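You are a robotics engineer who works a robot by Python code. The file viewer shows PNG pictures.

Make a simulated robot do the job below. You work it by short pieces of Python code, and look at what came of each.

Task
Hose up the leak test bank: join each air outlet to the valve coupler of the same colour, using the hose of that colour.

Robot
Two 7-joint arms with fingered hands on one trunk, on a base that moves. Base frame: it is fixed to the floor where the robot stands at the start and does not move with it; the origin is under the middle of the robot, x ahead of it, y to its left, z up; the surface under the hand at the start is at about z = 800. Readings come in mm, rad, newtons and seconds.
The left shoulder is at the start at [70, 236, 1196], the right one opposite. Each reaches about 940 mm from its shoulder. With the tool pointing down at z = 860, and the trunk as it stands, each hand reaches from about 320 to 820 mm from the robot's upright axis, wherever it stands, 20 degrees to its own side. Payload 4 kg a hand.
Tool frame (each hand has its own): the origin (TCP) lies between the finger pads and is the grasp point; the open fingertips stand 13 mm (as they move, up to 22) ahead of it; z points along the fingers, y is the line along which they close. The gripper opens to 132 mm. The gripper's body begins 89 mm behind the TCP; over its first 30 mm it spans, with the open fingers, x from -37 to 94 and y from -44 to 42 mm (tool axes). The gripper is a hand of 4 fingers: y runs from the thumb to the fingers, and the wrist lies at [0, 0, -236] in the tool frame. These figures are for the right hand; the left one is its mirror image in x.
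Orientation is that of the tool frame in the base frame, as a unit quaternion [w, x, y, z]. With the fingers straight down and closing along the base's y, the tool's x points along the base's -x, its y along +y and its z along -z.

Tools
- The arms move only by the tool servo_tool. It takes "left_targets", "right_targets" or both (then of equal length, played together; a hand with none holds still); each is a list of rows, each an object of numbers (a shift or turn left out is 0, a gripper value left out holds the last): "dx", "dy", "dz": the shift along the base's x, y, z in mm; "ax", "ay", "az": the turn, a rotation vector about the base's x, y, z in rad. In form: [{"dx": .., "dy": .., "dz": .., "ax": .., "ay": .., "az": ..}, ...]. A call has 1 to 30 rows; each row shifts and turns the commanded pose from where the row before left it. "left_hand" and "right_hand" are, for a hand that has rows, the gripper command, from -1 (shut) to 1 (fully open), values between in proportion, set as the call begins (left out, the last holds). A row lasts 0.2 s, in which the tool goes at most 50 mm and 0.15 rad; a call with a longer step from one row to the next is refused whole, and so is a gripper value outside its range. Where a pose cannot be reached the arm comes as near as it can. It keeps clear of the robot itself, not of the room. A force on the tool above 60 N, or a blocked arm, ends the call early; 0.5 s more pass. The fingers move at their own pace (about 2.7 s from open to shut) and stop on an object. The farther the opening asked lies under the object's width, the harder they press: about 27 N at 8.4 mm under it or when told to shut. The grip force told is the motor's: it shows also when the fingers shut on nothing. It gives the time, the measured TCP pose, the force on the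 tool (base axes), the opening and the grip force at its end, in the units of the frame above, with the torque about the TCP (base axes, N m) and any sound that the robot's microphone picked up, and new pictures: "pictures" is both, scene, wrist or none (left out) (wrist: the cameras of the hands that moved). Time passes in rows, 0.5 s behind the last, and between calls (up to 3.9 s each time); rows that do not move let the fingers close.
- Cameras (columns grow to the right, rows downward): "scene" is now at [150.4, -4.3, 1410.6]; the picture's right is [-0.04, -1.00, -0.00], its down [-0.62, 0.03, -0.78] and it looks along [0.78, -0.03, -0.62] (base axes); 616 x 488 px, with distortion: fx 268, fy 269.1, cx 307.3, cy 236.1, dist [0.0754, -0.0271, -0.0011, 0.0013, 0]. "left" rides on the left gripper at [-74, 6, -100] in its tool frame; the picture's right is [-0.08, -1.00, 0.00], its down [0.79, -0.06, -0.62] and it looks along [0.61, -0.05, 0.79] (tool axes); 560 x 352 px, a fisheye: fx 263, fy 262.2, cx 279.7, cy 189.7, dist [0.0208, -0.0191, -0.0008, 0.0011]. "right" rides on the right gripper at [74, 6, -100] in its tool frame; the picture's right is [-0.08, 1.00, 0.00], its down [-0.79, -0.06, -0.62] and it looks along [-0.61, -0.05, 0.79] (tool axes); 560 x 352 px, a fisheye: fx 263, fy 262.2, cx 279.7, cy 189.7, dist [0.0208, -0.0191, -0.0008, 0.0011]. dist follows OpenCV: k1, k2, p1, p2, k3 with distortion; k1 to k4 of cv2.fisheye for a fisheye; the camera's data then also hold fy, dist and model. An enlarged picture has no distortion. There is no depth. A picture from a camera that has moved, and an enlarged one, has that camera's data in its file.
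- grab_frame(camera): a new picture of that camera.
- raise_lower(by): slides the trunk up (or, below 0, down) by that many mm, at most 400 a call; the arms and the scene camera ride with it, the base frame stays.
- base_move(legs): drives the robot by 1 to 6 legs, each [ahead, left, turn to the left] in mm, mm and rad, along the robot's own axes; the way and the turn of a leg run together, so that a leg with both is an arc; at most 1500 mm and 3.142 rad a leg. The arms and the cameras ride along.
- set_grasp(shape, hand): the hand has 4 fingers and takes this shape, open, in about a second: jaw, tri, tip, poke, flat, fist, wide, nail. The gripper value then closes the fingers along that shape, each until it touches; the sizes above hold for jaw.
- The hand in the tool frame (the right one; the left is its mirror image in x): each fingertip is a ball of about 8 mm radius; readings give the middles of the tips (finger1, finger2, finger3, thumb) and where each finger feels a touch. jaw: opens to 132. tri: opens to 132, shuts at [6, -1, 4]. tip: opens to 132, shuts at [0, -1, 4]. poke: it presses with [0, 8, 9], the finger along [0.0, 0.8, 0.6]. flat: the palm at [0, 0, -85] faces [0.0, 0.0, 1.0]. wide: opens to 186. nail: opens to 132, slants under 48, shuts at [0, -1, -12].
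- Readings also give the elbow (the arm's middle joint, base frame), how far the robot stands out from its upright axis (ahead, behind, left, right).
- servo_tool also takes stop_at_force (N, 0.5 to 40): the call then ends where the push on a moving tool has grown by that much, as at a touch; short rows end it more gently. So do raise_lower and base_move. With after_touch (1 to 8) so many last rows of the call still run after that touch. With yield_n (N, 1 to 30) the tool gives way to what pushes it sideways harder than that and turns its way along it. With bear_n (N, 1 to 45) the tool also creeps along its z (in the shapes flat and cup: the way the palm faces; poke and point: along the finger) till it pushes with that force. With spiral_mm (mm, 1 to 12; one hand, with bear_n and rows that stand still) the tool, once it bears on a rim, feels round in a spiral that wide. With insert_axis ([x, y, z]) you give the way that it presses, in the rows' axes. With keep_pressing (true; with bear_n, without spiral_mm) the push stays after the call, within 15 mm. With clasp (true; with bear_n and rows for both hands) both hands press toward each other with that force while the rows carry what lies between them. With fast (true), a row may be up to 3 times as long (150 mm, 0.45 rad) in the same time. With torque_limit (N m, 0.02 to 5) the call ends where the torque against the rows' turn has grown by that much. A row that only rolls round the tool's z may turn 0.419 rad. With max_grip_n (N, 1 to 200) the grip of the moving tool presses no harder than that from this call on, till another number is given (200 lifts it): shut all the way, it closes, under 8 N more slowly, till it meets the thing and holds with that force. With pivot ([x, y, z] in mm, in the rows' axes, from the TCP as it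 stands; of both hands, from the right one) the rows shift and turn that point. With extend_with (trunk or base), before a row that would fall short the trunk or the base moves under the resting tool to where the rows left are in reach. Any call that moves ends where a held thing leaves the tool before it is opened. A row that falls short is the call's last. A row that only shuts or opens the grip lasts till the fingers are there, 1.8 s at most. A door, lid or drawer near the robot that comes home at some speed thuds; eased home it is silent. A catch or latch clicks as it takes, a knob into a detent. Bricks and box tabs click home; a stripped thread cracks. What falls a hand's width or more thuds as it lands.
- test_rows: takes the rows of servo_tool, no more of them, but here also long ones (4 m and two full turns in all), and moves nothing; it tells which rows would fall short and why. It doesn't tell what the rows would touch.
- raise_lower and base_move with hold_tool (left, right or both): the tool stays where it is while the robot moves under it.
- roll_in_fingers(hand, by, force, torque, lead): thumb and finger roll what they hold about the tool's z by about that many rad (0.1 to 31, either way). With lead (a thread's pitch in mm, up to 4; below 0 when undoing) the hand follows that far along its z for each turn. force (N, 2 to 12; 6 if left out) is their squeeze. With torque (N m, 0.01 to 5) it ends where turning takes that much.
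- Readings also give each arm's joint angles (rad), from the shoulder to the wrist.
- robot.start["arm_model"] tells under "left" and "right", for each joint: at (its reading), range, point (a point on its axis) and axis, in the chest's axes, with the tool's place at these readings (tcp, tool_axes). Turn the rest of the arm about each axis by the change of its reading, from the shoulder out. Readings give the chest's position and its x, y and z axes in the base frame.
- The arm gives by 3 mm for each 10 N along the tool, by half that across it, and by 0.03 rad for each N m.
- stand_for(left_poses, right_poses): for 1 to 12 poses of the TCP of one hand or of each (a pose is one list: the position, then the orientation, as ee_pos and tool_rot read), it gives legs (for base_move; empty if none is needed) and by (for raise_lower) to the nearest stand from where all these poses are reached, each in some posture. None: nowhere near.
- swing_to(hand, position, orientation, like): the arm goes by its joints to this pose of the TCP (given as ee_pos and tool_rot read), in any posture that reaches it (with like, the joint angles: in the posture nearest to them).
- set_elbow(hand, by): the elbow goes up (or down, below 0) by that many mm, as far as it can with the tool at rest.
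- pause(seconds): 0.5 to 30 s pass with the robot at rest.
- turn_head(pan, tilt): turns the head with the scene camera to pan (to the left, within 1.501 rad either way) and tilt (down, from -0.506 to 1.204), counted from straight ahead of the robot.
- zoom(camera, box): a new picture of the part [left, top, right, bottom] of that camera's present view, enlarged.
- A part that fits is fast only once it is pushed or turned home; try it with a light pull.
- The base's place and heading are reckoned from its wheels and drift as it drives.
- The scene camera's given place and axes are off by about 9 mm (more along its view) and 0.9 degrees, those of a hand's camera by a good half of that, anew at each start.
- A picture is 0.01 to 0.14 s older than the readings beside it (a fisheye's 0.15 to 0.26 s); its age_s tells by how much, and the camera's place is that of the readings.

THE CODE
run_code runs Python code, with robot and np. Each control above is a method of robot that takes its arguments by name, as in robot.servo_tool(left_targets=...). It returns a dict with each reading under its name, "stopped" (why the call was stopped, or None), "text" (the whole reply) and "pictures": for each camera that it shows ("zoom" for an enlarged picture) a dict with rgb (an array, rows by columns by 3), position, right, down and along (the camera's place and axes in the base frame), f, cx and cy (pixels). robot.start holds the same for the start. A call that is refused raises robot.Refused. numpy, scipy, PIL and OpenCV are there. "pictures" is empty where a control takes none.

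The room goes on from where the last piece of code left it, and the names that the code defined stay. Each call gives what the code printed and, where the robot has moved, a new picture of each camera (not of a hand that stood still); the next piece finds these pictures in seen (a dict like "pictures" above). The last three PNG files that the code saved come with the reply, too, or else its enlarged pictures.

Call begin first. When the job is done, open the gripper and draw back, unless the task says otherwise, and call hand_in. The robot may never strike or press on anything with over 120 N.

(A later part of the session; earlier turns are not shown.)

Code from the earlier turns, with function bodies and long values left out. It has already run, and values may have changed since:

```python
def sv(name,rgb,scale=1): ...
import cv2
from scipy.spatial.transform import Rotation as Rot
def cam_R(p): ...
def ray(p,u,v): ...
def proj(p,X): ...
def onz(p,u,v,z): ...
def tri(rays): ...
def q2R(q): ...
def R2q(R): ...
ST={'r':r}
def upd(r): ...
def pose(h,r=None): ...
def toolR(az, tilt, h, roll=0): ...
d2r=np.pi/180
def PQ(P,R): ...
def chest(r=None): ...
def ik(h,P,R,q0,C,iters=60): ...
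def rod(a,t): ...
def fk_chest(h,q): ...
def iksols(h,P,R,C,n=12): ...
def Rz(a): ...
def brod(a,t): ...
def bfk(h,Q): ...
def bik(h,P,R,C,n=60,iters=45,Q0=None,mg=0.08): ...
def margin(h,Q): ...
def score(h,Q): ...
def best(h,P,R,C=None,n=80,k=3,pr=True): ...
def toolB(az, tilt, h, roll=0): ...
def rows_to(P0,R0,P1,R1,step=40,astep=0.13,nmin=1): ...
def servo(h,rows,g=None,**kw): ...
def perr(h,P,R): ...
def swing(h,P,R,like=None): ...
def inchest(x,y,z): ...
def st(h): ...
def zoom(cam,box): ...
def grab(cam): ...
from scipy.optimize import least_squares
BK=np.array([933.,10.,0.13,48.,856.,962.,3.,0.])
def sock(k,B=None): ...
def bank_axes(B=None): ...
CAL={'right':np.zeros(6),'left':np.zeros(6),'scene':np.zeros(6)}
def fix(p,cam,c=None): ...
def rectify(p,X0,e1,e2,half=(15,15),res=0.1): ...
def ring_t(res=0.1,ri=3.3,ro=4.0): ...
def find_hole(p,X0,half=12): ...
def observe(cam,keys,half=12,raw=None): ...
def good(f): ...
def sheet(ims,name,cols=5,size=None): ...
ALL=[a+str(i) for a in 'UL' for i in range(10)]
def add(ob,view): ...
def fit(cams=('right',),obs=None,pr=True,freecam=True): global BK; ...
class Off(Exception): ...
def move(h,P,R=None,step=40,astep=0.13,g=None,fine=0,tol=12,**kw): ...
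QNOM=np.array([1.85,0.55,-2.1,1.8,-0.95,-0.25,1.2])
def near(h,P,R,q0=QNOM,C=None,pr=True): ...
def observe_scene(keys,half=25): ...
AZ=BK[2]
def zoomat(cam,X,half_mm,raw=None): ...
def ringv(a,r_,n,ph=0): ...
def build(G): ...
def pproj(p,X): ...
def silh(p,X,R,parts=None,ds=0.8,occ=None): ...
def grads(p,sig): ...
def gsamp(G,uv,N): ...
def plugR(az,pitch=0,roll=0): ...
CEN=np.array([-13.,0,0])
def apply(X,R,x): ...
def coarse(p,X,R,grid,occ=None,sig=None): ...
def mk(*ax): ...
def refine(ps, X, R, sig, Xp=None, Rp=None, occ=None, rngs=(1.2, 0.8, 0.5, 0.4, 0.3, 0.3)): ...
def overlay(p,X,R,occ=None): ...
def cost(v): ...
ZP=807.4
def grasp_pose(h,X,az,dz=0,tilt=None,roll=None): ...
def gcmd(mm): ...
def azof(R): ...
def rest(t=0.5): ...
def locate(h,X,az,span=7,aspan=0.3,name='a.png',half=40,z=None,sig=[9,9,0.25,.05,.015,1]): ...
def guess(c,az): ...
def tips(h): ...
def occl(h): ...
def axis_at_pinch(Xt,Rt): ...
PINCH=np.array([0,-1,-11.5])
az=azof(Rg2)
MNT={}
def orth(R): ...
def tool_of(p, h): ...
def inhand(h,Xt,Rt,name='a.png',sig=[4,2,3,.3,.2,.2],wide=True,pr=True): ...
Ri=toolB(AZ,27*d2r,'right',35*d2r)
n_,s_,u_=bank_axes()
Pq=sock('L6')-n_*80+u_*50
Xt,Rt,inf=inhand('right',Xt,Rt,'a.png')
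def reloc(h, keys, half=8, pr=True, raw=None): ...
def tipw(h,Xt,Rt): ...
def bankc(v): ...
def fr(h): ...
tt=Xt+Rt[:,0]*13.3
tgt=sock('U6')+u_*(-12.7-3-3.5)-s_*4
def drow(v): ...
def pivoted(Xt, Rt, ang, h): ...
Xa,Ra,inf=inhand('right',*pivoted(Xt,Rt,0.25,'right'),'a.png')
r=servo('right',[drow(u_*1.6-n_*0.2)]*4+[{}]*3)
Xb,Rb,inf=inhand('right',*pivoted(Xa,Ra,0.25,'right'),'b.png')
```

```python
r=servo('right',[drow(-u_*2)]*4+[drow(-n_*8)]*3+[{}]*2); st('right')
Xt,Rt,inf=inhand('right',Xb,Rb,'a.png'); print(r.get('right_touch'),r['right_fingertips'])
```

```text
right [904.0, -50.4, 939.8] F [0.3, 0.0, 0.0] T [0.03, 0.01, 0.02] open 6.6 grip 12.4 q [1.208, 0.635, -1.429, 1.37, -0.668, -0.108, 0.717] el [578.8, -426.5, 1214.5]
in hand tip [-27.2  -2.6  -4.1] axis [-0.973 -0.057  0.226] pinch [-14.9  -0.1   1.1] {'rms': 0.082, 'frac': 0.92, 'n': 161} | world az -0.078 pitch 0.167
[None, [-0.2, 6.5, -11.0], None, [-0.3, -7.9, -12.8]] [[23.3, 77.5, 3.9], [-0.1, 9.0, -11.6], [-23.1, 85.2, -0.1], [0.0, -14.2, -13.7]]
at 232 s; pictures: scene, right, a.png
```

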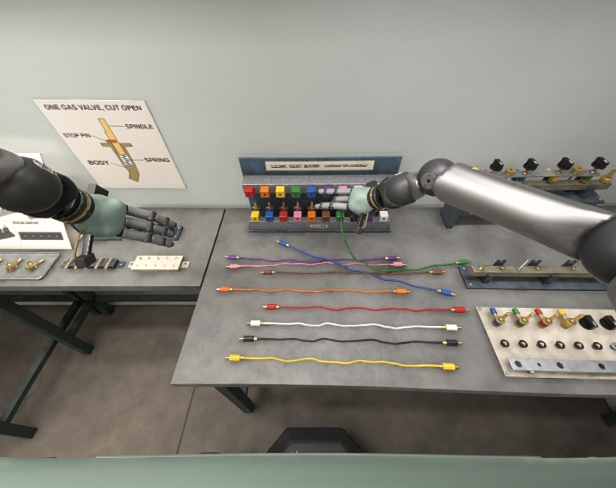

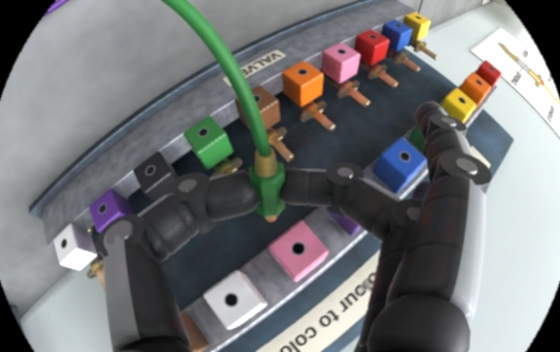

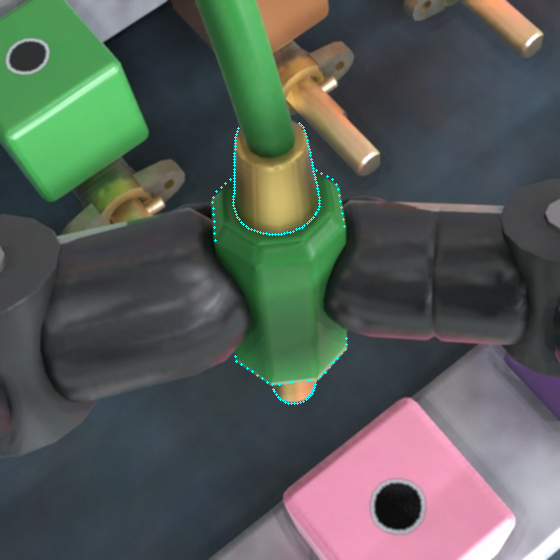

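```python
def ins_R(h,Rt,rel,roll):
    # hand orientation for which the plug, once tipped to 'rel' in the pinch, points into the bank; returns it and the final axis in tool axes
    a=Rt[:,0]; cur=np.arcsin(a[2]); sg=1 if h=='right' else -1
    df=rod(np.array([0,sg,0.]),rel-cur)@a; n,s,u=bank_axes(); R=toolB(BK[2],rel,h,roll); w=R@df
    ax=np.cross(w,n); R=Rot.from_rotvec(ax).as_matrix()@R
    return R,df
Ri,df=ins_R('right',Rt,27*d2r,28*d2r); print(df,bankc(Ri@df),bankc(Ri@Rt[:,0]))
tt=Xt+Rt[:,0]*13.3
r=move('right',sock('L6')-n_*30+u_*10-Ri@tt,Ri,step=20)
r=move('right',sock('L6')-n_*6-Ri@tt,Ri,step=8,fine=1); rest()
def gap(h,k,keys,Xt,Rt,name='a.png',wide=False):
    # tip minus hole in bank axes, both measured in the same camera reading
    Xt,Rt,inf=inhand(h,Xt,Rt,name,wide=wide); raw=grab(h); Pm,Rm=tool_of(fix(raw,h),h)
    f_,ob=reloc(h,keys,raw=raw); tip=Pm+Rm@(Xt+Rt[:,0]*13.3); e=bankc(tip-f_(k))
    print('tip - hole',e.round(2),'axis',bankc(Rm@Rt[:,0]).round(3)); return e,Xt,Rt
e,Xt,Rt=gap('right','L6',['L4','L5','L7','U6','U7','U8'],Xt,Rt)
```

```text
[-0.889 -0.057  0.454] [ 1. -0. -0.] [ 0.971 -0.115  0.212]
in hand tip [-27.9  -2.9  -3.5] axis [-0.974 -0.063  0.219] pinch [-15.7  -0.1   1.7] {'rms': 0.094, 'frac': 0.9, 'n': 162} | world az -0.016 pitch 0.219
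bank seen ['L4', 'L7'] shift [ 0.4 -1.1 -0.2] turn [ 0.001  0.    -0.   ] rms 0.01
tip - hole [-5.08  0.6   0.37] axis [ 0.968 -0.121  0.219]
at 236 s; pictures: scene, right, a.png
```

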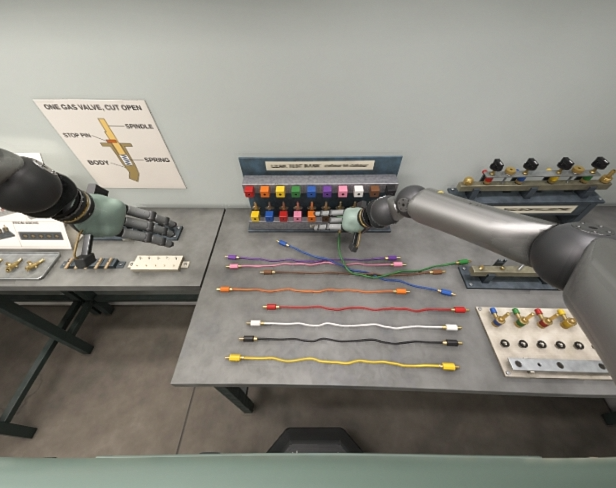

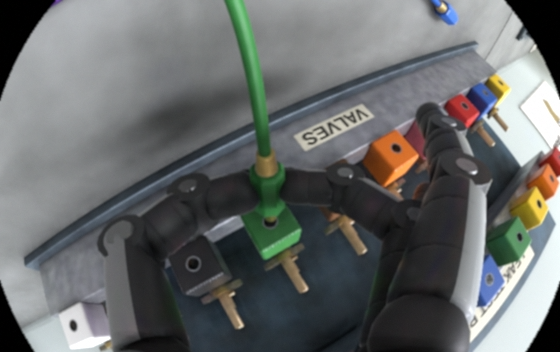

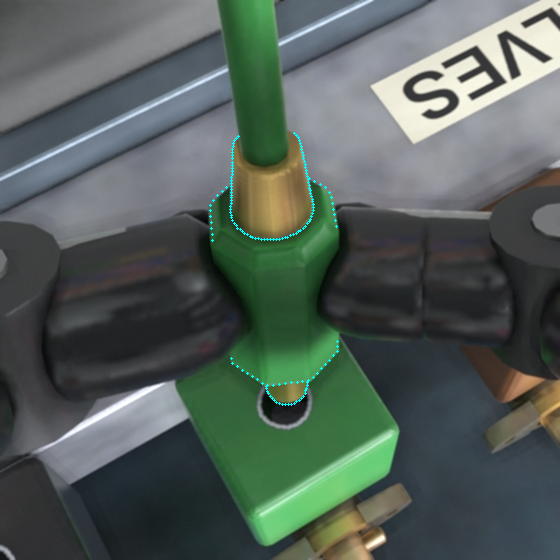

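```python
P0=pose('right')[0].copy()
r=servo('right',[drow(-s_*0.9+u_*0.2),{}]); 
r=servo('right',[drow(n_*1.5)]*8,stop_at_force=4); print(bankc(pose('right')[0]-P0).round(1),fr('right'))
e,Xt,Rt=gap('right','L6',['L4','L7','L9','L3'],Xt,Rt)
```

```text
STOPPED: stopped in row 8 (right hand): the force on the tool changed by as much as was asked; the commanded pose now lies on the row's line, as far along as the tool got
[12.   1.  -0.6] [-1.7 -0.2 -0.7]
in hand tip [-27.5  -2.9  -3.4] axis [-0.971 -0.064  0.232] pinch [-15.4  -0.1   1.5] {'rms': 0.109, 'frac': 0.84, 'n': 158} | world az -0.011 pitch 0.209
bank seen ['L4', 'L7', 'L9'] shift [-0.4 -0.9  0.2] turn [-0.    -0.    -0.005] rms 0.01
tip - hole [ 5.49 -0.21 -0.02] axis [ 0.971 -0.117  0.209]
at 238 s; pictures: scene, right, a.png
```

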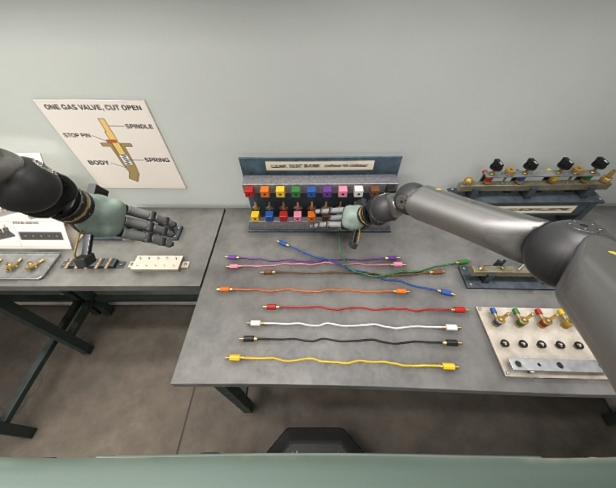

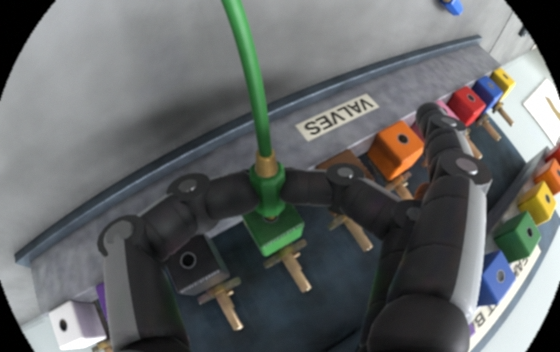

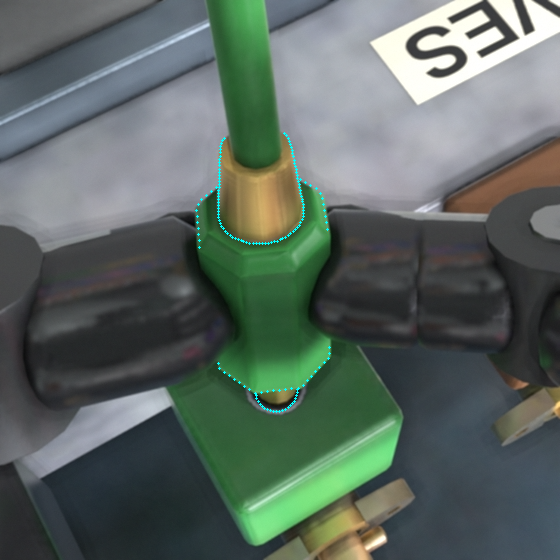

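```python
P0=pose('right')[0].copy()
def snd(r): 
    return [l for l in r['text'].split('\n') if 'sound' in l or 'click' in l or 'heard' in l or 'microphone' in l]
r=servo('right',[drow((-s_*3.5+u_*6.8)/4)]*4+[{}]*2); print(bankc(pose('right')[0]-P0).round(1),fr('right'),snd(r))
e,Xt,Rt=gap('right','L6',['L4','L7','L9','L3'],*pivoted(Xt,Rt,0.18,'right'),name='a.png')
for i in range(5):
    r=servo('right',[drow(n_*1)]*2+[{}]*2); print(bankc(pose('right')[0]-P0).round(1),fr('right'),snd(r),r['right_opening'])
    if fr('right')[0]<-12: break
e,Xt,Rt=gap('right','L6',['L4','L7','L9','L3'],Xt,Rt,name='b.png')
```

```text
[-3.3 -4.   6.2] [-2.3  2.2 -5.1] []
in hand tip [-26.5  -3.3   4. ] axis [-0.874 -0.077  0.48 ] pinch [-17.5  -0.2   0.8] {'rms': 0.079, 'frac': 0.91, 'n': 116} | world az 0.109 pitch -0.036
bank seen ['L4', 'L9'] shift [-1.6 -1.2 -1.5] turn [ 0.001  0.    -0.001] rms 0.01
tip - hole [ 6.59  0.58 -0.46] axis [ 0.999  0.001 -0.036]
[ 0.4 -4.   6.1] [-3.6  1.5 -3.1] [] 5.9
[ 1.7 -3.9  6. ] [-4.2  0.1 -3.3] [] 6.0
[ 3.5 -3.3  5.3] [-4.   2.2 -2.7] [] 6.0
[ 3.4 -4.7  5.3] [-6.2  0.8 -3.4] [] 6.2
[ 5.4 -3.2  3.8] [-10.   -0.9  -2.7] [] 6.6
in hand tip [-24.7  -2.8   1.4] axis [-0.886 -0.069  0.459] pinch [-14.7  -0.1   0.1] {'rms': 0.1, 'frac': 0.83, 'n': 137} | world az 0.106 pitch -0.009
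Traceback (most recent call last):
  File "code48", line 10, in <module>
    e,Xt,Rt=gap('right','L6',['L4','L7','L9','L3'],Xt,Rt,name='b.png')
            ~~~^^^^^^^^^^^^^^^^^^^^^^^^^^^^^^^^^^^^^^^^^^^^^^^^^^^^^^^
  File "code46", line 15, in gap
    f_,ob=reloc(h,keys,raw=raw); tip=Pm+Rm@(Xt+Rt[:,0]*13.3); e=bankc(tip-f_(k))
          ~~~~~^^^^^^^^^^^^^^^^
  File "code43", line 5, in reloc
    if len(ob)<2: raise Off('too few holes %s'%[f['k'] for f in ob])
                  ^^^^^^^^^^^^^^^^^^^^^^^^^^^^^^^^^^^^^^^^^^^^^^^^^^
Off: too few holes ['L4']
at 244 s; pictures: scene, right, a.png, b.png
```

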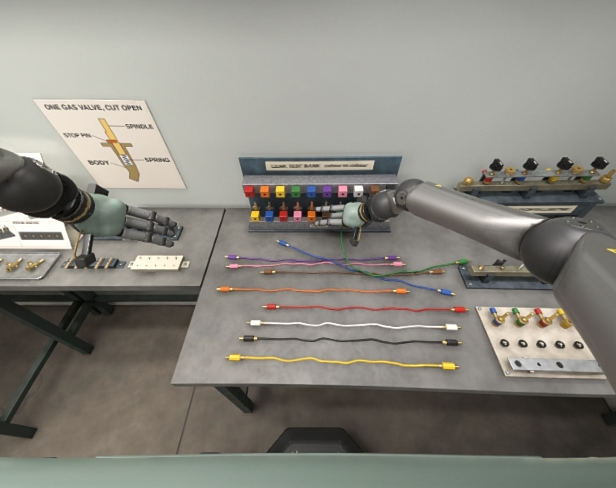

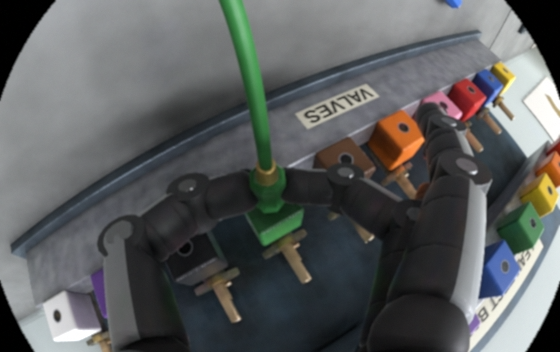

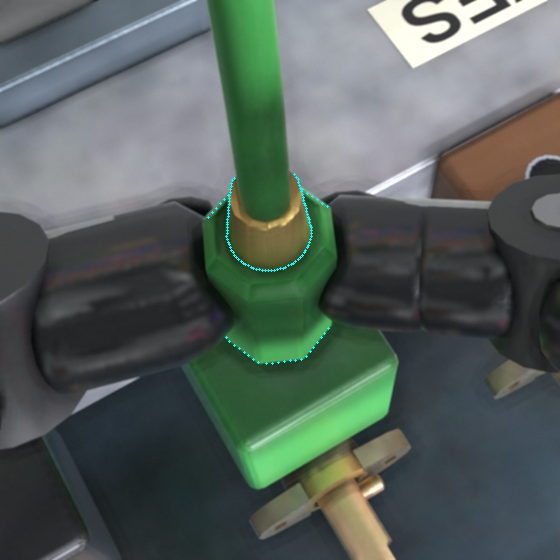

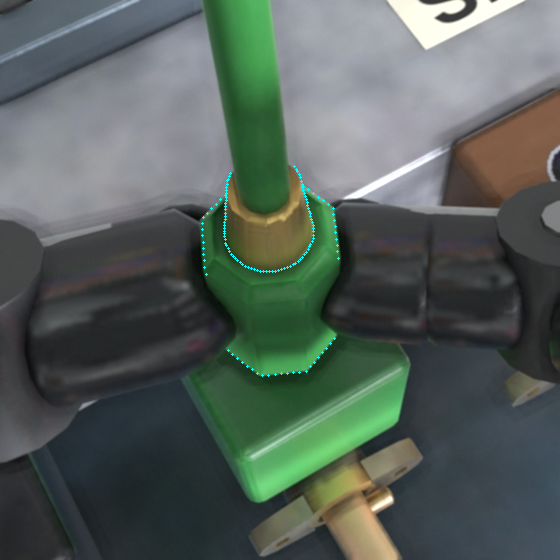

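```python
def extra(r): return [l for l in r['text'].split('\n') if not any(l.startswith(k) for k in ('time_s','left','right','trunk','robot x','stands','chest','head'))]
r=servo('right',[{}]*3,g=-1,max_grip_n=22)
for i in range(5):
    r=servo('right',[drow(n_*1.5-u_*(0.5 if i==0 else 0))]+[{}]*3); print(bankc(pose('right')[0]-P0).round(1),fr('right'),extra(r),r['right_opening'])
    if fr('right')[0]<-19: break
Xt,Rt,inf=inhand('right',Xt,Rt,'a.png',wide=False)
sv('b.png',zoomat('scene',sock('L6'),60)['rgb'])
```

```text
[ 6.7 -3.8  3.8] [-12.1  -0.7  -3.3] [] 5.6
[ 8.  -3.1  3.9] [-12.2  -0.1  -3.2] [] 5.6
[ 9.3 -3.7  3.3] [-9.8  1.7 -3.8] ['heard: snap'] 5.3
[ 9.8 -3.7  3.2] [-11.2   0.6  -2.7] [] 5.4
[10.3 -4.6  3.1] [-15.2   0.2  -2.4] [] 5.4
in hand tip [-24.7  -1.9  -0. ] axis [-0.902 -0.063  0.427] pinch [-14.   -0.8  -0.2] {'rms': 0.105, 'frac': 0.83, 'n': 143} | world az 0.095 pitch 0.023
at 250 s; pictures: scene, right, a.png, b.png
```

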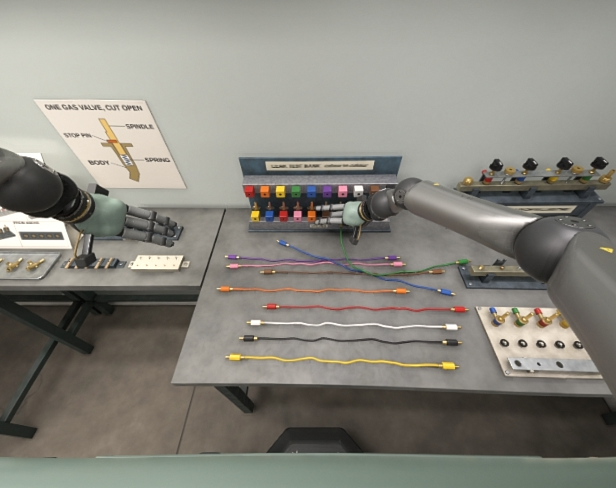

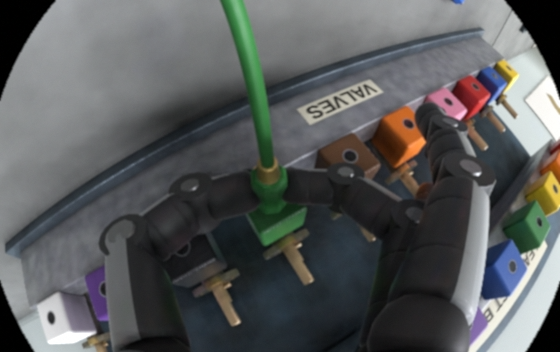

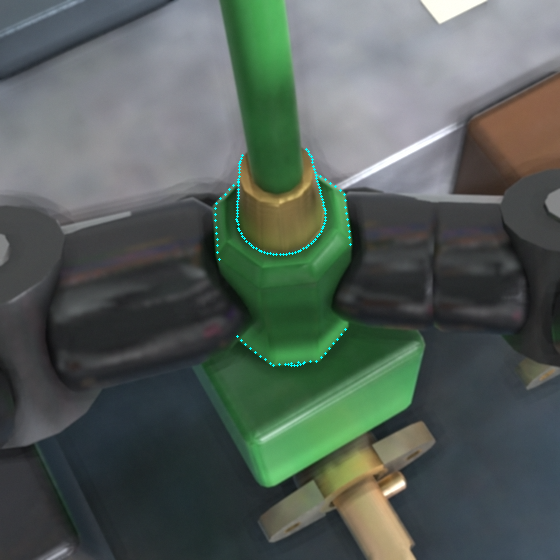

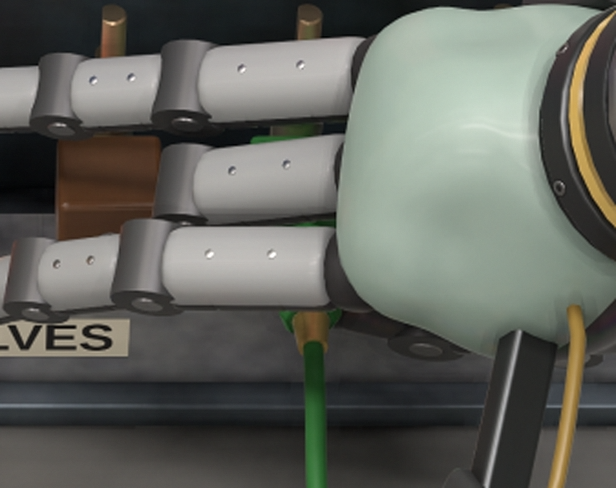

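```python
for i in range(7):
    r=servo('right',[drow(-n_*1.5)]+[{}]*2); print(bankc(pose('right')[0]-P0).round(1),fr('right'),extra(r),r['right_opening'])
    if fr('right')[0]>2.5: break
r=servo('right',[drow(n_*1.0)]+[{}]*1)
r=servo('right',[{}]*4,g=gcmd(28)); print(fr('right'),extra(r))
Pm,Rm=pose('right')
r=move('right',Pm-Rm[:,2]*35-n_*10,step=8,stop_at_force=5); rest(); st('right')
X1,R1=sock('L6'),plugR(AZ,0,0.5)
p=zoomat('right',X1-n_*13,32)
X1,R1=coarse(p,X1,R1,mk(np.arange(-3,3.1,.6),np.arange(-2,2.1,.5),np.arange(-2,2.1,.5),np.arange(-.4,.4,.1),0,0))
X1,R1,inf,_=refine([p],X1,R1,[5,5,5,1,.1,.1]); print(bankc(X1-sock('L6')),bankc(R1[:,0]),inf); sv('a.png',overlay(p,X1,R1))
sv('b.png',zoomat('scene',sock('L6'),50)['rgb'])
```

```text
[10.2 -4.6  3.1] [-11.9  -0.3  -1.9] [] 5.5
[10.  -4.7  3.3] [-7.8  0.2 -4. ] [] 5.1
[ 9.9 -4.7  3.3] [-5.9  0.1 -3.8] [] 5.0
[ 9.7 -4.7  3.5] [-4.1 -0.5 -5.1] [] 4.9
[ 8.5 -4.1  3.8] [-0.5  0.3 -5.8] [] 4.3
[ 8.2 -4.2  4. ] [ 2.7 -0.7 -5.8] [] 4.2
[-0.3 -0.2  0.2] []
right [911.8, -69.4, 883.8] F [0.6, -0.6, 0.0] T [0.01, -0.04, -0.02] open 29.0 grip 0.0 q [1.182, 0.583, -1.497, 1.257, -0.635, -0.129, 0.569] el [578.9, -407.4, 1200.6]
[ 2.556 -0.045  0.871] [ 1.    -0.017  0.015] {'rms': 0.08, 'frac': 0.93, 'n': 181}
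at 260 s; pictures: scene, right, a.png, b.png
```

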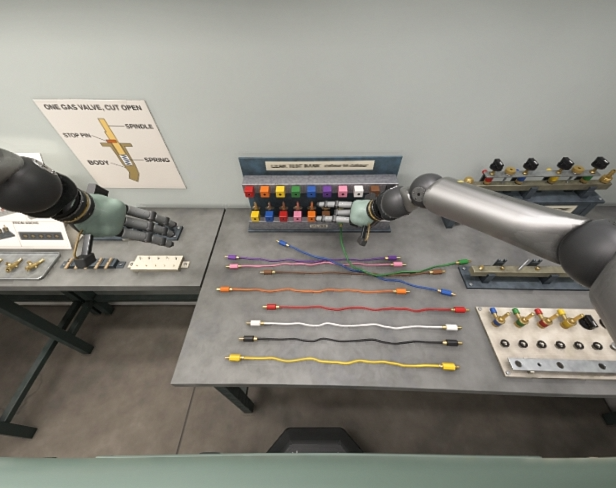

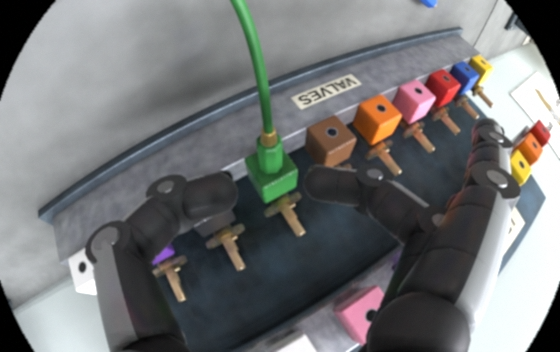

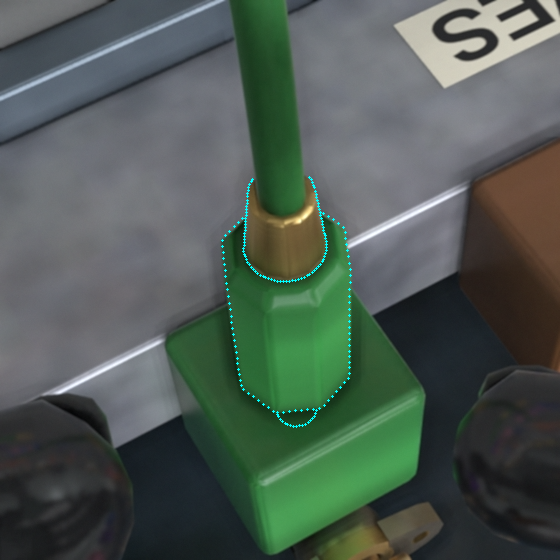

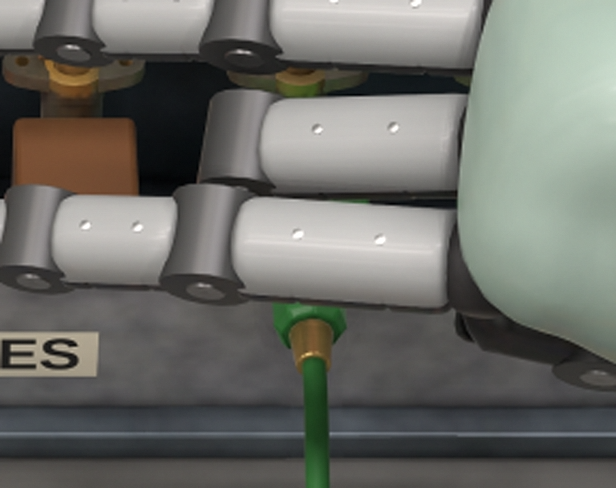

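```python
PARK={'right':lambda:inchest(500,-430,1080),'left':lambda:inchest(500,430,1080)}
def hd(): return ST['r']['robot x, y, heading'][2]
def park(h):
    P,R=pose(h)
    if P[2]<1000: move(h,[P[0]-max(0,P[0]-820),P[1],max(P[2],960)],R); move(h,[pose(h)[0][0],P[1],1020],R)
    move(h,PARK[h](),toolB(hd(),20*d2r,h))
def topview(x=(440,960),y=(-560,360),res=0.8,z=805,name='top.png',marks=()):
    raw=grab('scene'); pf=fix(raw,'scene'); ny=2 if y[1]-y[0]>500 else 1; ys=np.linspace(y[1],y[0],ny+1); ims=[]
    for j in range(ny):
        C4=np.array([[a,b,z] for a in x for b in ys[j:j+2]],float); uv=proj(pf,C4); lo=np.maximum(uv.min(0)-3,0); hi=np.minimum(uv.max(0)+3,[616,488])
        zz=fix(zoom('scene',[*lo,*hi]),'scene')
        im=rectify(zz,np.array([(x[0]+x[1])/2,(ys[j]+ys[j+1])/2,z]),np.array([0,-1.,0]),np.array([-1.,0,0]),((ys[j]-ys[j+1])/2,(x[1]-x[0])/2),res); ims.append(im[:,:-1])
    im=np.ascontiguousarray(np.hstack(ims)); px=lambda X:(int(round((y[1]-X[1])/res)),int(round((x[1]-X[0])/res)))
    for a in range(int(np.ceil(x[0]/50))*50,x[1]+1,50):
        for b in range(int(np.ceil(y[0]/50))*50,y[1]+1,50): cv2.drawMarker(im,px((a,b)),(0,255,255),cv2.MARKER_CROSS,5,1)
        cv2.putText(im,str(a),(2,px((a,0))[1]+4),0,0.4,(0,255,255),1)
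    for b in range(int(np.ceil(y[0]/100))*100,y[1]+1,100): cv2.putText(im,str(b),(px((0,b))[0]-12,im.shape[0]-4),0,0.4,(0,255,255),1)
    for m in marks: cv2.circle(im,px(m),int(8/res),(255,0,255),1)
    sv(name,im); ST['top']=(x,y,res); return im
def tp(u,v):
    x,y,res=ST['top']; return np.array([x[1]-v*res,y[1]-u*res,ZP])
park('right')
im=topview()
```

```text
at 265 s; pictures: scene, right, top.png
```

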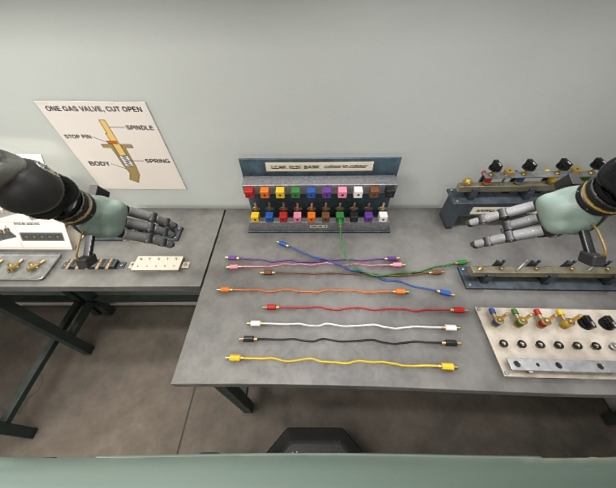

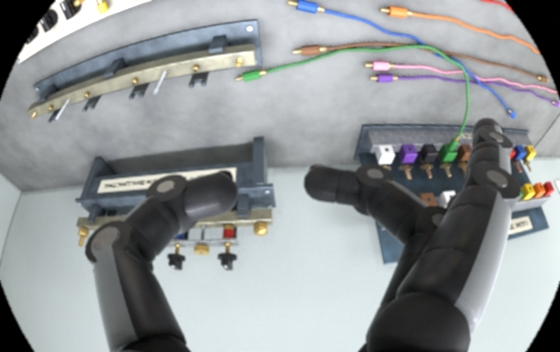

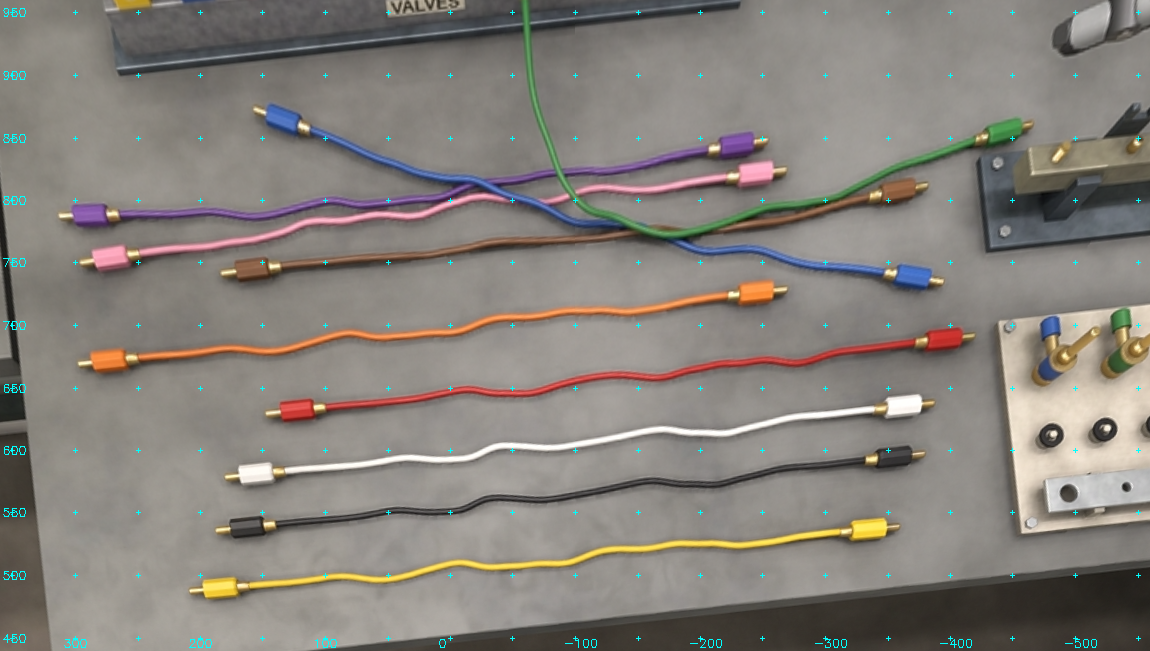

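```python
def plugpx(tip,rear):
    a=tp(*tip);b=tp(*rear); d=(a-b)/np.linalg.norm(a-b); return (a+b)/2+d*(24.2-13.3),float(np.arctan2(d[1],d[0]))
PL={'brown':plugpx((221,273),(282,266)),'orange':plugpx((78,364),(138,358)),'pink':plugpx((80,262),(141,253)),'red':plugpx((265,413),(326,407)),'yellow':plugpx((190,590),(250,586)),'blue':plugpx((253,109),(310,129))}
BACK=17.5
for k,(X,az) in PL.items():
    P,R=grasp_pose('left',X,az,0,0,0); print(k,X.round(0),round(az,2),end=' '); near('left',P,R,QNOM+np.array([-.4,-.2,0,-.6,0,0,1.2]))
for k in ('L5','L4','L0','U6','U9'):
    print(k,end=' '); near('left',sock(k)-n_*15,toolB(AZ,25*d2r if k[0]=='L' else 0,'left',28*d2r))
```

```text
brown [743. 170. 807.] 1.69 [ 1.44  0.25 -2.09  1.12 -1.01  0.11  2.49] [ 541.  285. 1257.] margin 0.45
orange [670. 284. 807.] 1.67 [ 1.45  0.63 -2.08  1.46 -0.99 -0.03  2.38] [ 481.  402. 1268.] margin 0.48
pink [752. 282. 807.] 1.72 [ 1.43  0.4  -2.1   1.03 -0.99  0.17  2.3 ] [ 521.  336. 1257.] margin 0.46
red [631. 134. 807.] 1.67 [ 1.32  0.43 -1.88  1.59 -1.16 -0.24  2.68] [ 510.  342. 1228.] margin 0.31
yellow [489. 195. 807.] 1.64 [ 1.18  0.78 -1.85  2.07 -1.2  -0.51  2.74] [ 426.  437. 1208.] margin 0.27
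blue [868. 145. 807.] 1.23 none
L5 [ 1.33  0.1  -1.89  0.82 -0.51  0.06  0.9 ] [ 546.  231. 1225.] margin 0.50
L4 [ 1.4   0.19 -2.05  0.93 -0.41  0.12  1.  ] [ 544.  267. 1245.] margin 0.52
L0 [ 1.41  0.53 -2.06  0.99 -0.36  0.3   0.8 ] [ 499.  374. 1254.] margin 0.50
U6 none
U9 none
at 265 s; pictures: none, as the robot has not moved
```

```python
PINCH=np.array([0,-0.5,-11.5])
def locate2(h,X,az,span=7,aspan=0.3,name='a.png',half=45,z=None,sig=[9,9,1.0,.08,.03,1],pitch=0):
    X=np.array([X[0],X[1],ZP if z is None else z]); R=plugR(az,pitch); p=zoomat(h,X+R@CEN,half)
    X1,R1=coarse(p,X,R,mk(np.arange(-span,span+.1,.7),np.arange(-span,span+.1,.6),0,0,0,np.arange(-aspan,aspan+.01,.05)))
    X1,R1,inf,_=refine([p],X1,R1,sig)
    if name: sv(name,overlay(p,X1,R1))
    Pc,Rc=tool_of(p,h); Pm,Rm=pose(h); X2=Pm+Rm@Rc.T@(X1-Pc); R2=Rm@Rc.T@R1
    print('plug',X2.round(1),'az %.3f pitch %.3f'%(azof(R2),R2[2,0]),inf,'moved',(X2-X).round(1))
    return X2,R2,inf
def shape(h,s,op=None):
    if ST['r'][h+'_shape']!=s: upd(robot.set_grasp(shape=s,hand=h))
    if op is not None:
        for i in range(4):
            if abs(ST['r'][h+'_opening']-op)<2.5 and i: break
            servo(h,[{}]*(2+int(abs(ST['r'][h+'_opening']-op)/10)),g=gcmd(op))
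def turn_to(h,P,az,tilt=0,roll=0,step=30,astep=0.12):
    # go there, turning about the vertical by the given (unwrapped) heading
    P0,R0=pose(h); sg=1 if h=='right' else -1; f=-sg*R0[:,0]+R0[:,2]*np.sin(np.arccos(np.clip(-R0[2,2],-1,1)))*0.5; a0=np.arctan2(f[1],f[0])
    a0=hd()+(a0-hd()+np.pi)%(2*np.pi)-np.pi
    if abs(az-a0)>2.2: move(h,(P0+np.array(P))/2,toolB((a0+az)/2,tilt,h,roll),step=step,astep=astep)
    return move(h,P,toolB(az,tilt,h,roll),step=step,astep=astep)
def hover(h,X,az,op=23,dz=25,span=7,aspan=0.3,tilt=0,roll=0,**kw):
    shape(h,'nail',op)
    P,R=grasp_pose(h,X,az,dz,tilt,roll)
    if np.linalg.norm(pose(h)[0]-P)>60: turn_to(h,P+[0,0,60],az,tilt,roll)
    move(h,P,R,step=20); rest()
    X2,R2,inf=locate2(h,X,az,span,aspan,**kw); az2=az+(azof(R2)-az+np.pi)%(2*np.pi)-np.pi
    return X2,az2,inf
def land(h,X,az,side=0,tilt=0,roll=0,F=4):
    X=np.r_[X[:2],ZP]; P,R=grasp_pose(h,X,az,7,tilt,roll); P=P+R[:,1]*side
    move(h,P,R,step=8,fine=1); r=servo(h,[dict(dz=-1.5)]*10,stop_at_force=F,pictures='none') ; print('landed: tips z',tips(h)[:,2].round(1),r.get(h+'_touch'))
def servo(h,rows,g=None,**kw):
    a={h+'_targets':rows}
    if g is not None: a[h+'_hand']=float(g)
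    r=upd(robot.servo_tool(**a,**kw))
    if r['stopped'] and 'as was asked' not in r['stopped']: print('STOPPED:',r['stopped'])
    x=[l for l in extra(r) if l.startswith('heard')]
    if x: print(x); HEARD.append((r['time_s'],x))
    return r
HEARD=[]
h='left'; X,az=PL['brown']
X,az,inf=hover(h,X,az); st(h)
if inf['frac']>0.7: land(h,X,az); sv('b.png',zoomat(h,X-12*plugR(az)[:,0],45)['rgb'])
```

```text
plug [740.3 169.3 806.7] az 1.698 pitch 0.045 {'rms': 0.069, 'frac': 0.93, 'n': 222} moved [-2.9 -0.3 -0.7]
left [746.3, 153.2, 824.8] F [-0.2, -0.3, -0.3] T [-0.02, -0.04, -0.02] open 22.5 grip 0.0 q [1.419, 0.318, -1.927, 1.183, -1.136, 0.01, 2.447] el [534.5, 305.9, 1256.0]
landed: tips z [811.8 810.3 810.  811.6] None
at 280 s; pictures: scene, left, a.png, b.png
```

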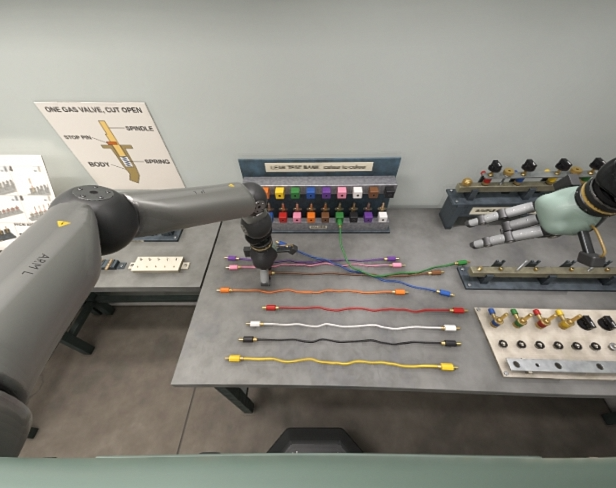

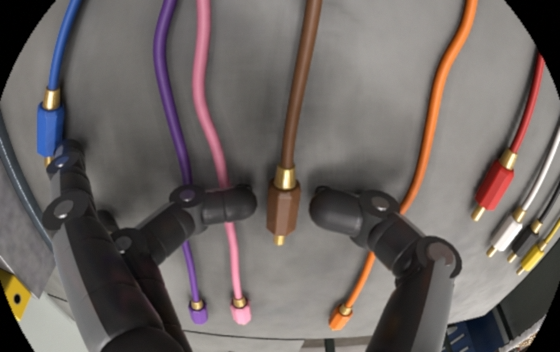

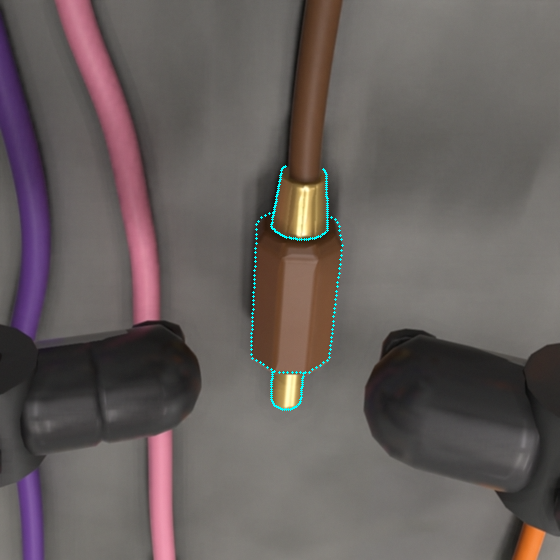

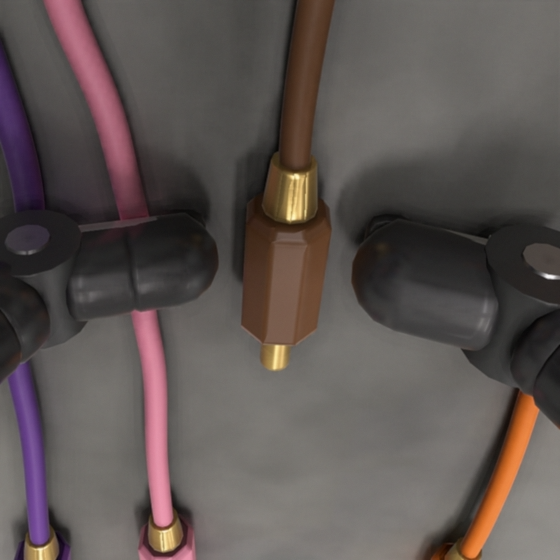

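```python
def close_lift(h,X,az,bear=4,grip=10,lift=24):
    servo(h,[{}]*3,bear_n=bear)
    r=servo(h,[{}]*7,g=-1,max_grip_n=5,bear_n=bear); print('closed',r[h+'_opening'],r[h+'_finger_force'],'tips z',tips(h)[:,2].round(1))
    sg=1 if h=='right' else -1
    Rt=toolB(0,0,h).T; Xt=PINCH+Rt@np.array([BACK,0,-2.5])
    r=servo(h,[dict(dz=lift/3)]*3+[{}])
    if r['stopped'] or r[h+'_opening']<4: raise Off('no hold')
    r=servo(h,[{}]*3,g=-1,max_grip_n=grip); print('lifted',r[h+'_opening'],r[h+'_finger_force'])
    return inhand(h,Xt,Rt,'a.png')
Xt,Rt,inf=close_lift(h,X,az)
```

```text
closed 10.2 4.9 tips z [806.3 811.7 806.6 811.2]
lifted 9.2 9.9
in hand tip [30.6 -2.1 -9.3] axis [ 0.998  0.003 -0.071] pinch [-17.1  -1.9   4.3] {'rms': 0.085, 'frac': 0.91, 'n': 185} | world az 1.694 pitch 0.074
at 286 s; pictures: scene, left, a.png
```

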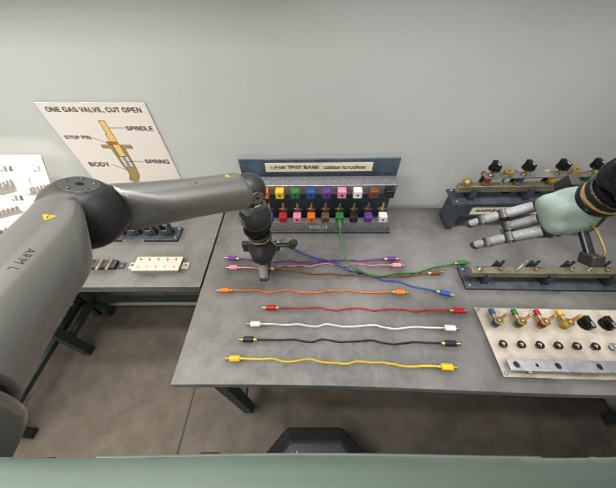

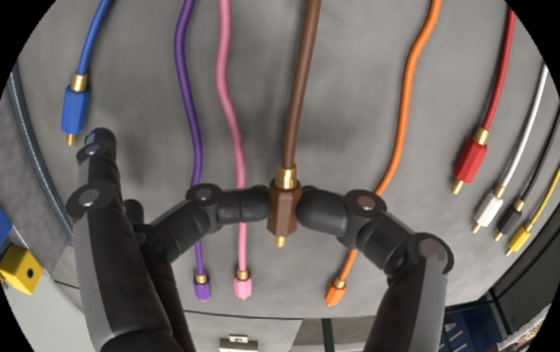

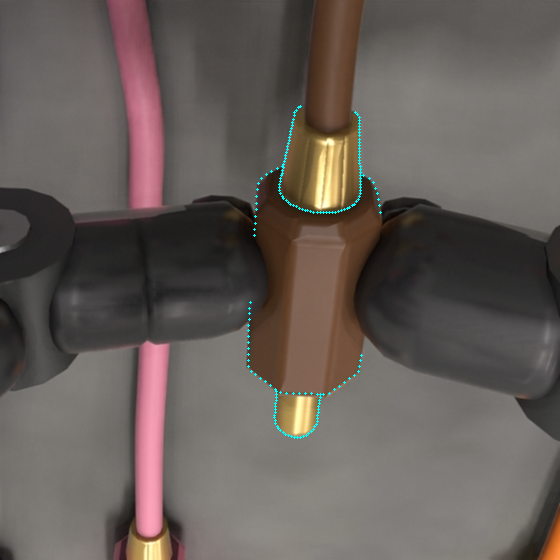

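```python
DONE={'L6'}
def finger_masked(h,uv):
    u,v=uv; u=u if h=='right' else 560-u
    return (90<u<200 and v>205) or (160<u<400 and 165<v<222) or (365<u<495 and v>150) or (410<u<490 and v>100)
def reloc_auto(h,k,raw,nmax=4,half=8):
    pf=fix(raw,h); c=[q for q in ALL if q not in DONE and q!=k and not finger_masked(h,proj(pf,sock(q))[0])]
    c.sort(key=lambda q:np.linalg.norm(sock(q)-sock(k))); ob=[]
    for q in c[:11]:
        ob+=[f for f in observe(h,[q],half,raw) if good(f)]
        if len(ob)>=nmax: break
    return solve_bank(h,ob)
def solve_bank(h,ob,pr=True,st_=4,sr=0.005):
    if len(ob)<1: raise Off('too few holes')
    c=CAL[h]; c0=np.mean([sock(f['k']) for f in ob],0)
    def res(x):
        Rr=Rot.from_rotvec(x[3:]).as_matrix(); out=[]
        for f in ob:
            o=f['pos']+f['R']@c[:3]; d=f['R']@Rot.from_rotvec(c[3:]).as_matrix()@f['d']
            v=c0+Rr@(sock(f['k'])-c0)+x[:3]-o; out.append((v-d*(v@d))/0.08)
        return np.r_[np.ravel(out),x[:3]/st_,x[3:]/sr]
    s=least_squares(res,np.zeros(6),x_scale=[1,1,1,.01,.01,.01],loss='soft_l1'); x=s.x; Rr=Rot.from_rotvec(x[3:]).as_matrix()
    if pr: print('bank seen',' '.join(f['k'] for f in ob),'shift',x[:3].round(1),'rms %.2f'%(0.08*np.sqrt(np.mean(s.fun[:-6]**2))))
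    return lambda k:c0+Rr@(sock(k)-c0)+x[:3]
def gap(h,k,Xt,Rt,name='a.png',wide=False):
    Xt,Rt,inf=inhand(h,Xt,Rt,name,wide=wide); raw=grab(h); Pm,Rm=tool_of(fix(raw,h),h)
    f_=reloc_auto(h,k,raw); tip=Pm+Rm@(Xt+Rt[:,0]*13.3); e=bankc(tip-f_(k)); ax=bankc(Rm@Rt[:,0])
    print('tip - hole',e.round(2),'axis',ax.round(3)); return e,ax,Xt,Rt,inf
def frombank(v): n,s,u=bank_axes(); return v[0]*n+v[1]*s+v[2]*u
def present(h,k,Xt,Rt,rel=25*d2r,roll=28*d2r,via=()):
    n,s,u=bank_axes()
    for P,az in via: turn_to(h,P,az,step=25)
    Ri,df=ins_R(h,Rt,rel,roll); tt=Xt+Rt[:,0]*13.3
    move(h,sock(k)-n*70+u*(25 if k[0]=='L' else 5)-Ri@tt,Ri,step=22,astep=0.1); rest()
    Xt,Rt,inf=inhand(h,Xt,Rt,None)
    if inf['frac']<0.6: raise Off('plug not seen well')
    Ri,df=ins_R(h,Rt,rel,roll); tt=Xt+Rt[:,0]*13.3
    move(h,sock(k)-n*25-Ri@tt,Ri,step=15)
    r=move(h,sock(k)-n*6-Ri@tt,Ri,step=6,fine=1); rest(); print('F',fr(h))
    return gap(h,k,Xt,Rt)
k='L5'
e,ax,Xt,Rt,inf=present(h,k,Xt,Rt,via=[([750,130,860],1.5),([790,30,880],0.6)]); st(h)
print([bankc(t-sock(k)).round(0) for t in tips(h)])
```

```text
in hand tip [30.7 -2.1 -9. ] axis [ 0.998  0.008 -0.066] pinch [-17.2  -2.3   4.4] {'rms': 0.107, 'frac': 0.8, 'n': 179} | world az 0.358 pitch 0.425
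F [-0.7  0.6 -0.4]
in hand tip [31.  -2.1 -8.5] axis [ 0.998  0.007 -0.064] pinch [-17.4  -2.    4.9] {'rms': 0.093, 'frac': 0.88, 'n': 181} | world az 0.370 pitch 0.426
bank seen L4 U7 shift [-0.5  1.9 -0.1] rms 0.01
tip - hole [-5.33 -2.28  0.1 ] axis [0.874 0.234 0.426]
left [909.7, -23.0, 845.9] F [-0.8, 0.5, -0.4] T [0.02, 0.01, -0.01] open 9.2 grip 9.1 q [1.381, 0.07, -2.117, 0.909, -0.367, 0.047, 1.119] el [550.2, 225.7, 1239.0]
[array([-48., -88.,  10.]), array([-35., -20.,  -1.]), array([ -6., -79.,  26.]), array([-35.,   6., -13.])]
at 296 s; pictures: scene, left, a.png
```

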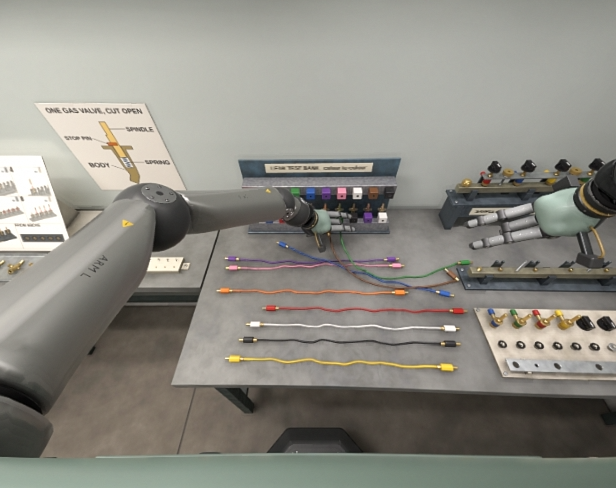

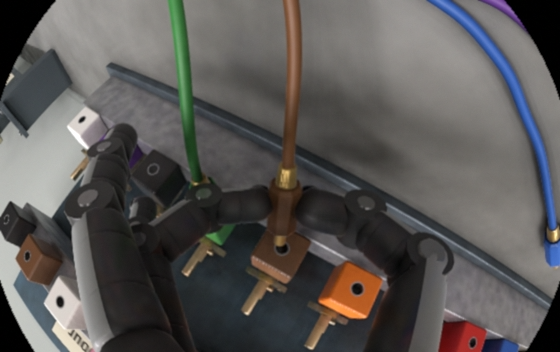

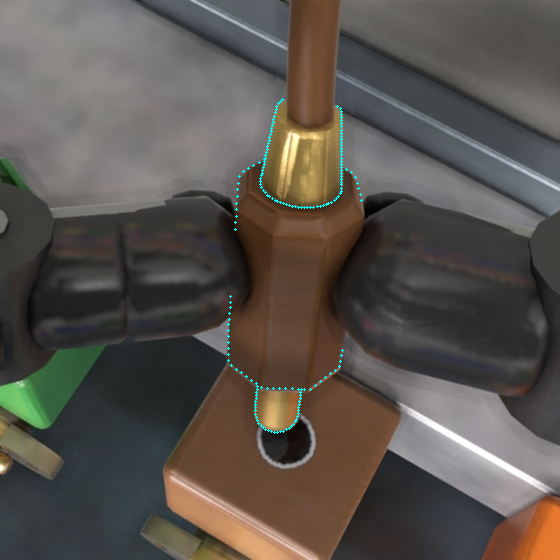

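```python
def enter(h,k,e,ax,Xt,Rt,F=3.5,chk=True):
    c=e-ax*2.6; 
    if np.hypot(c[1],c[2])>0.4: servo(h,[drow(frombank([0,-c[1],-c[2]])),{},{}])
    if np.hypot(c[1],c[2])>1.5 and chk:
        e,ax,Xt,Rt,inf=gap(h,k,Xt,Rt,None); c=e-ax*2.6
        if np.hypot(c[1],c[2])>0.4: servo(h,[drow(frombank([0,-c[1],-c[2]])),{},{}])
    P0=pose(h)[0].copy(); nrow=int((-e[0]+8)/1.2)+1
    r=servo(h,[drow(frombank([1.2,0,0]))]*nrow,stop_at_force=F); print('advanced',bankc(pose(h)[0]-P0).round(1),'F',fr(h),'stopped' if r['stopped'] else 'free')
    return gap(h,k,Xt,Rt)
e,ax,Xt,Rt,inf=enter(h,k,e,ax,Xt,Rt)
```

```text
in hand tip [31.1 -2.1 -8.5] axis [ 0.998  0.006 -0.069] pinch [-17.5  -2.3   4.9] {'rms': 0.085, 'frac': 0.89, 'n': 181} | world az 0.370 pitch 0.431
bank seen L4 U7 shift [-0.2  0.3  0.1] rms 0.01
tip - hole [-4.77  0.86  1.25] axis [0.872 0.233 0.431]
advanced [ 8.5  0.2 -1.6] F [-1.8 -0.1 -0.8] stopped
in hand tip [30.8 -2.2 -8.4] axis [ 0.998  0.004 -0.058] pinch [-17.2  -2.3   4.7] {'rms': 0.089, 'frac': 0.92, 'n': 183} | world az 0.366 pitch 0.422
bank seen L4 shift [-0.4  1.1  0.2] rms 0.01
tip - hole [3.85 0.1  0.17] axis [0.877 0.23  0.422]
at 300 s; pictures: scene, left, a.png
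```

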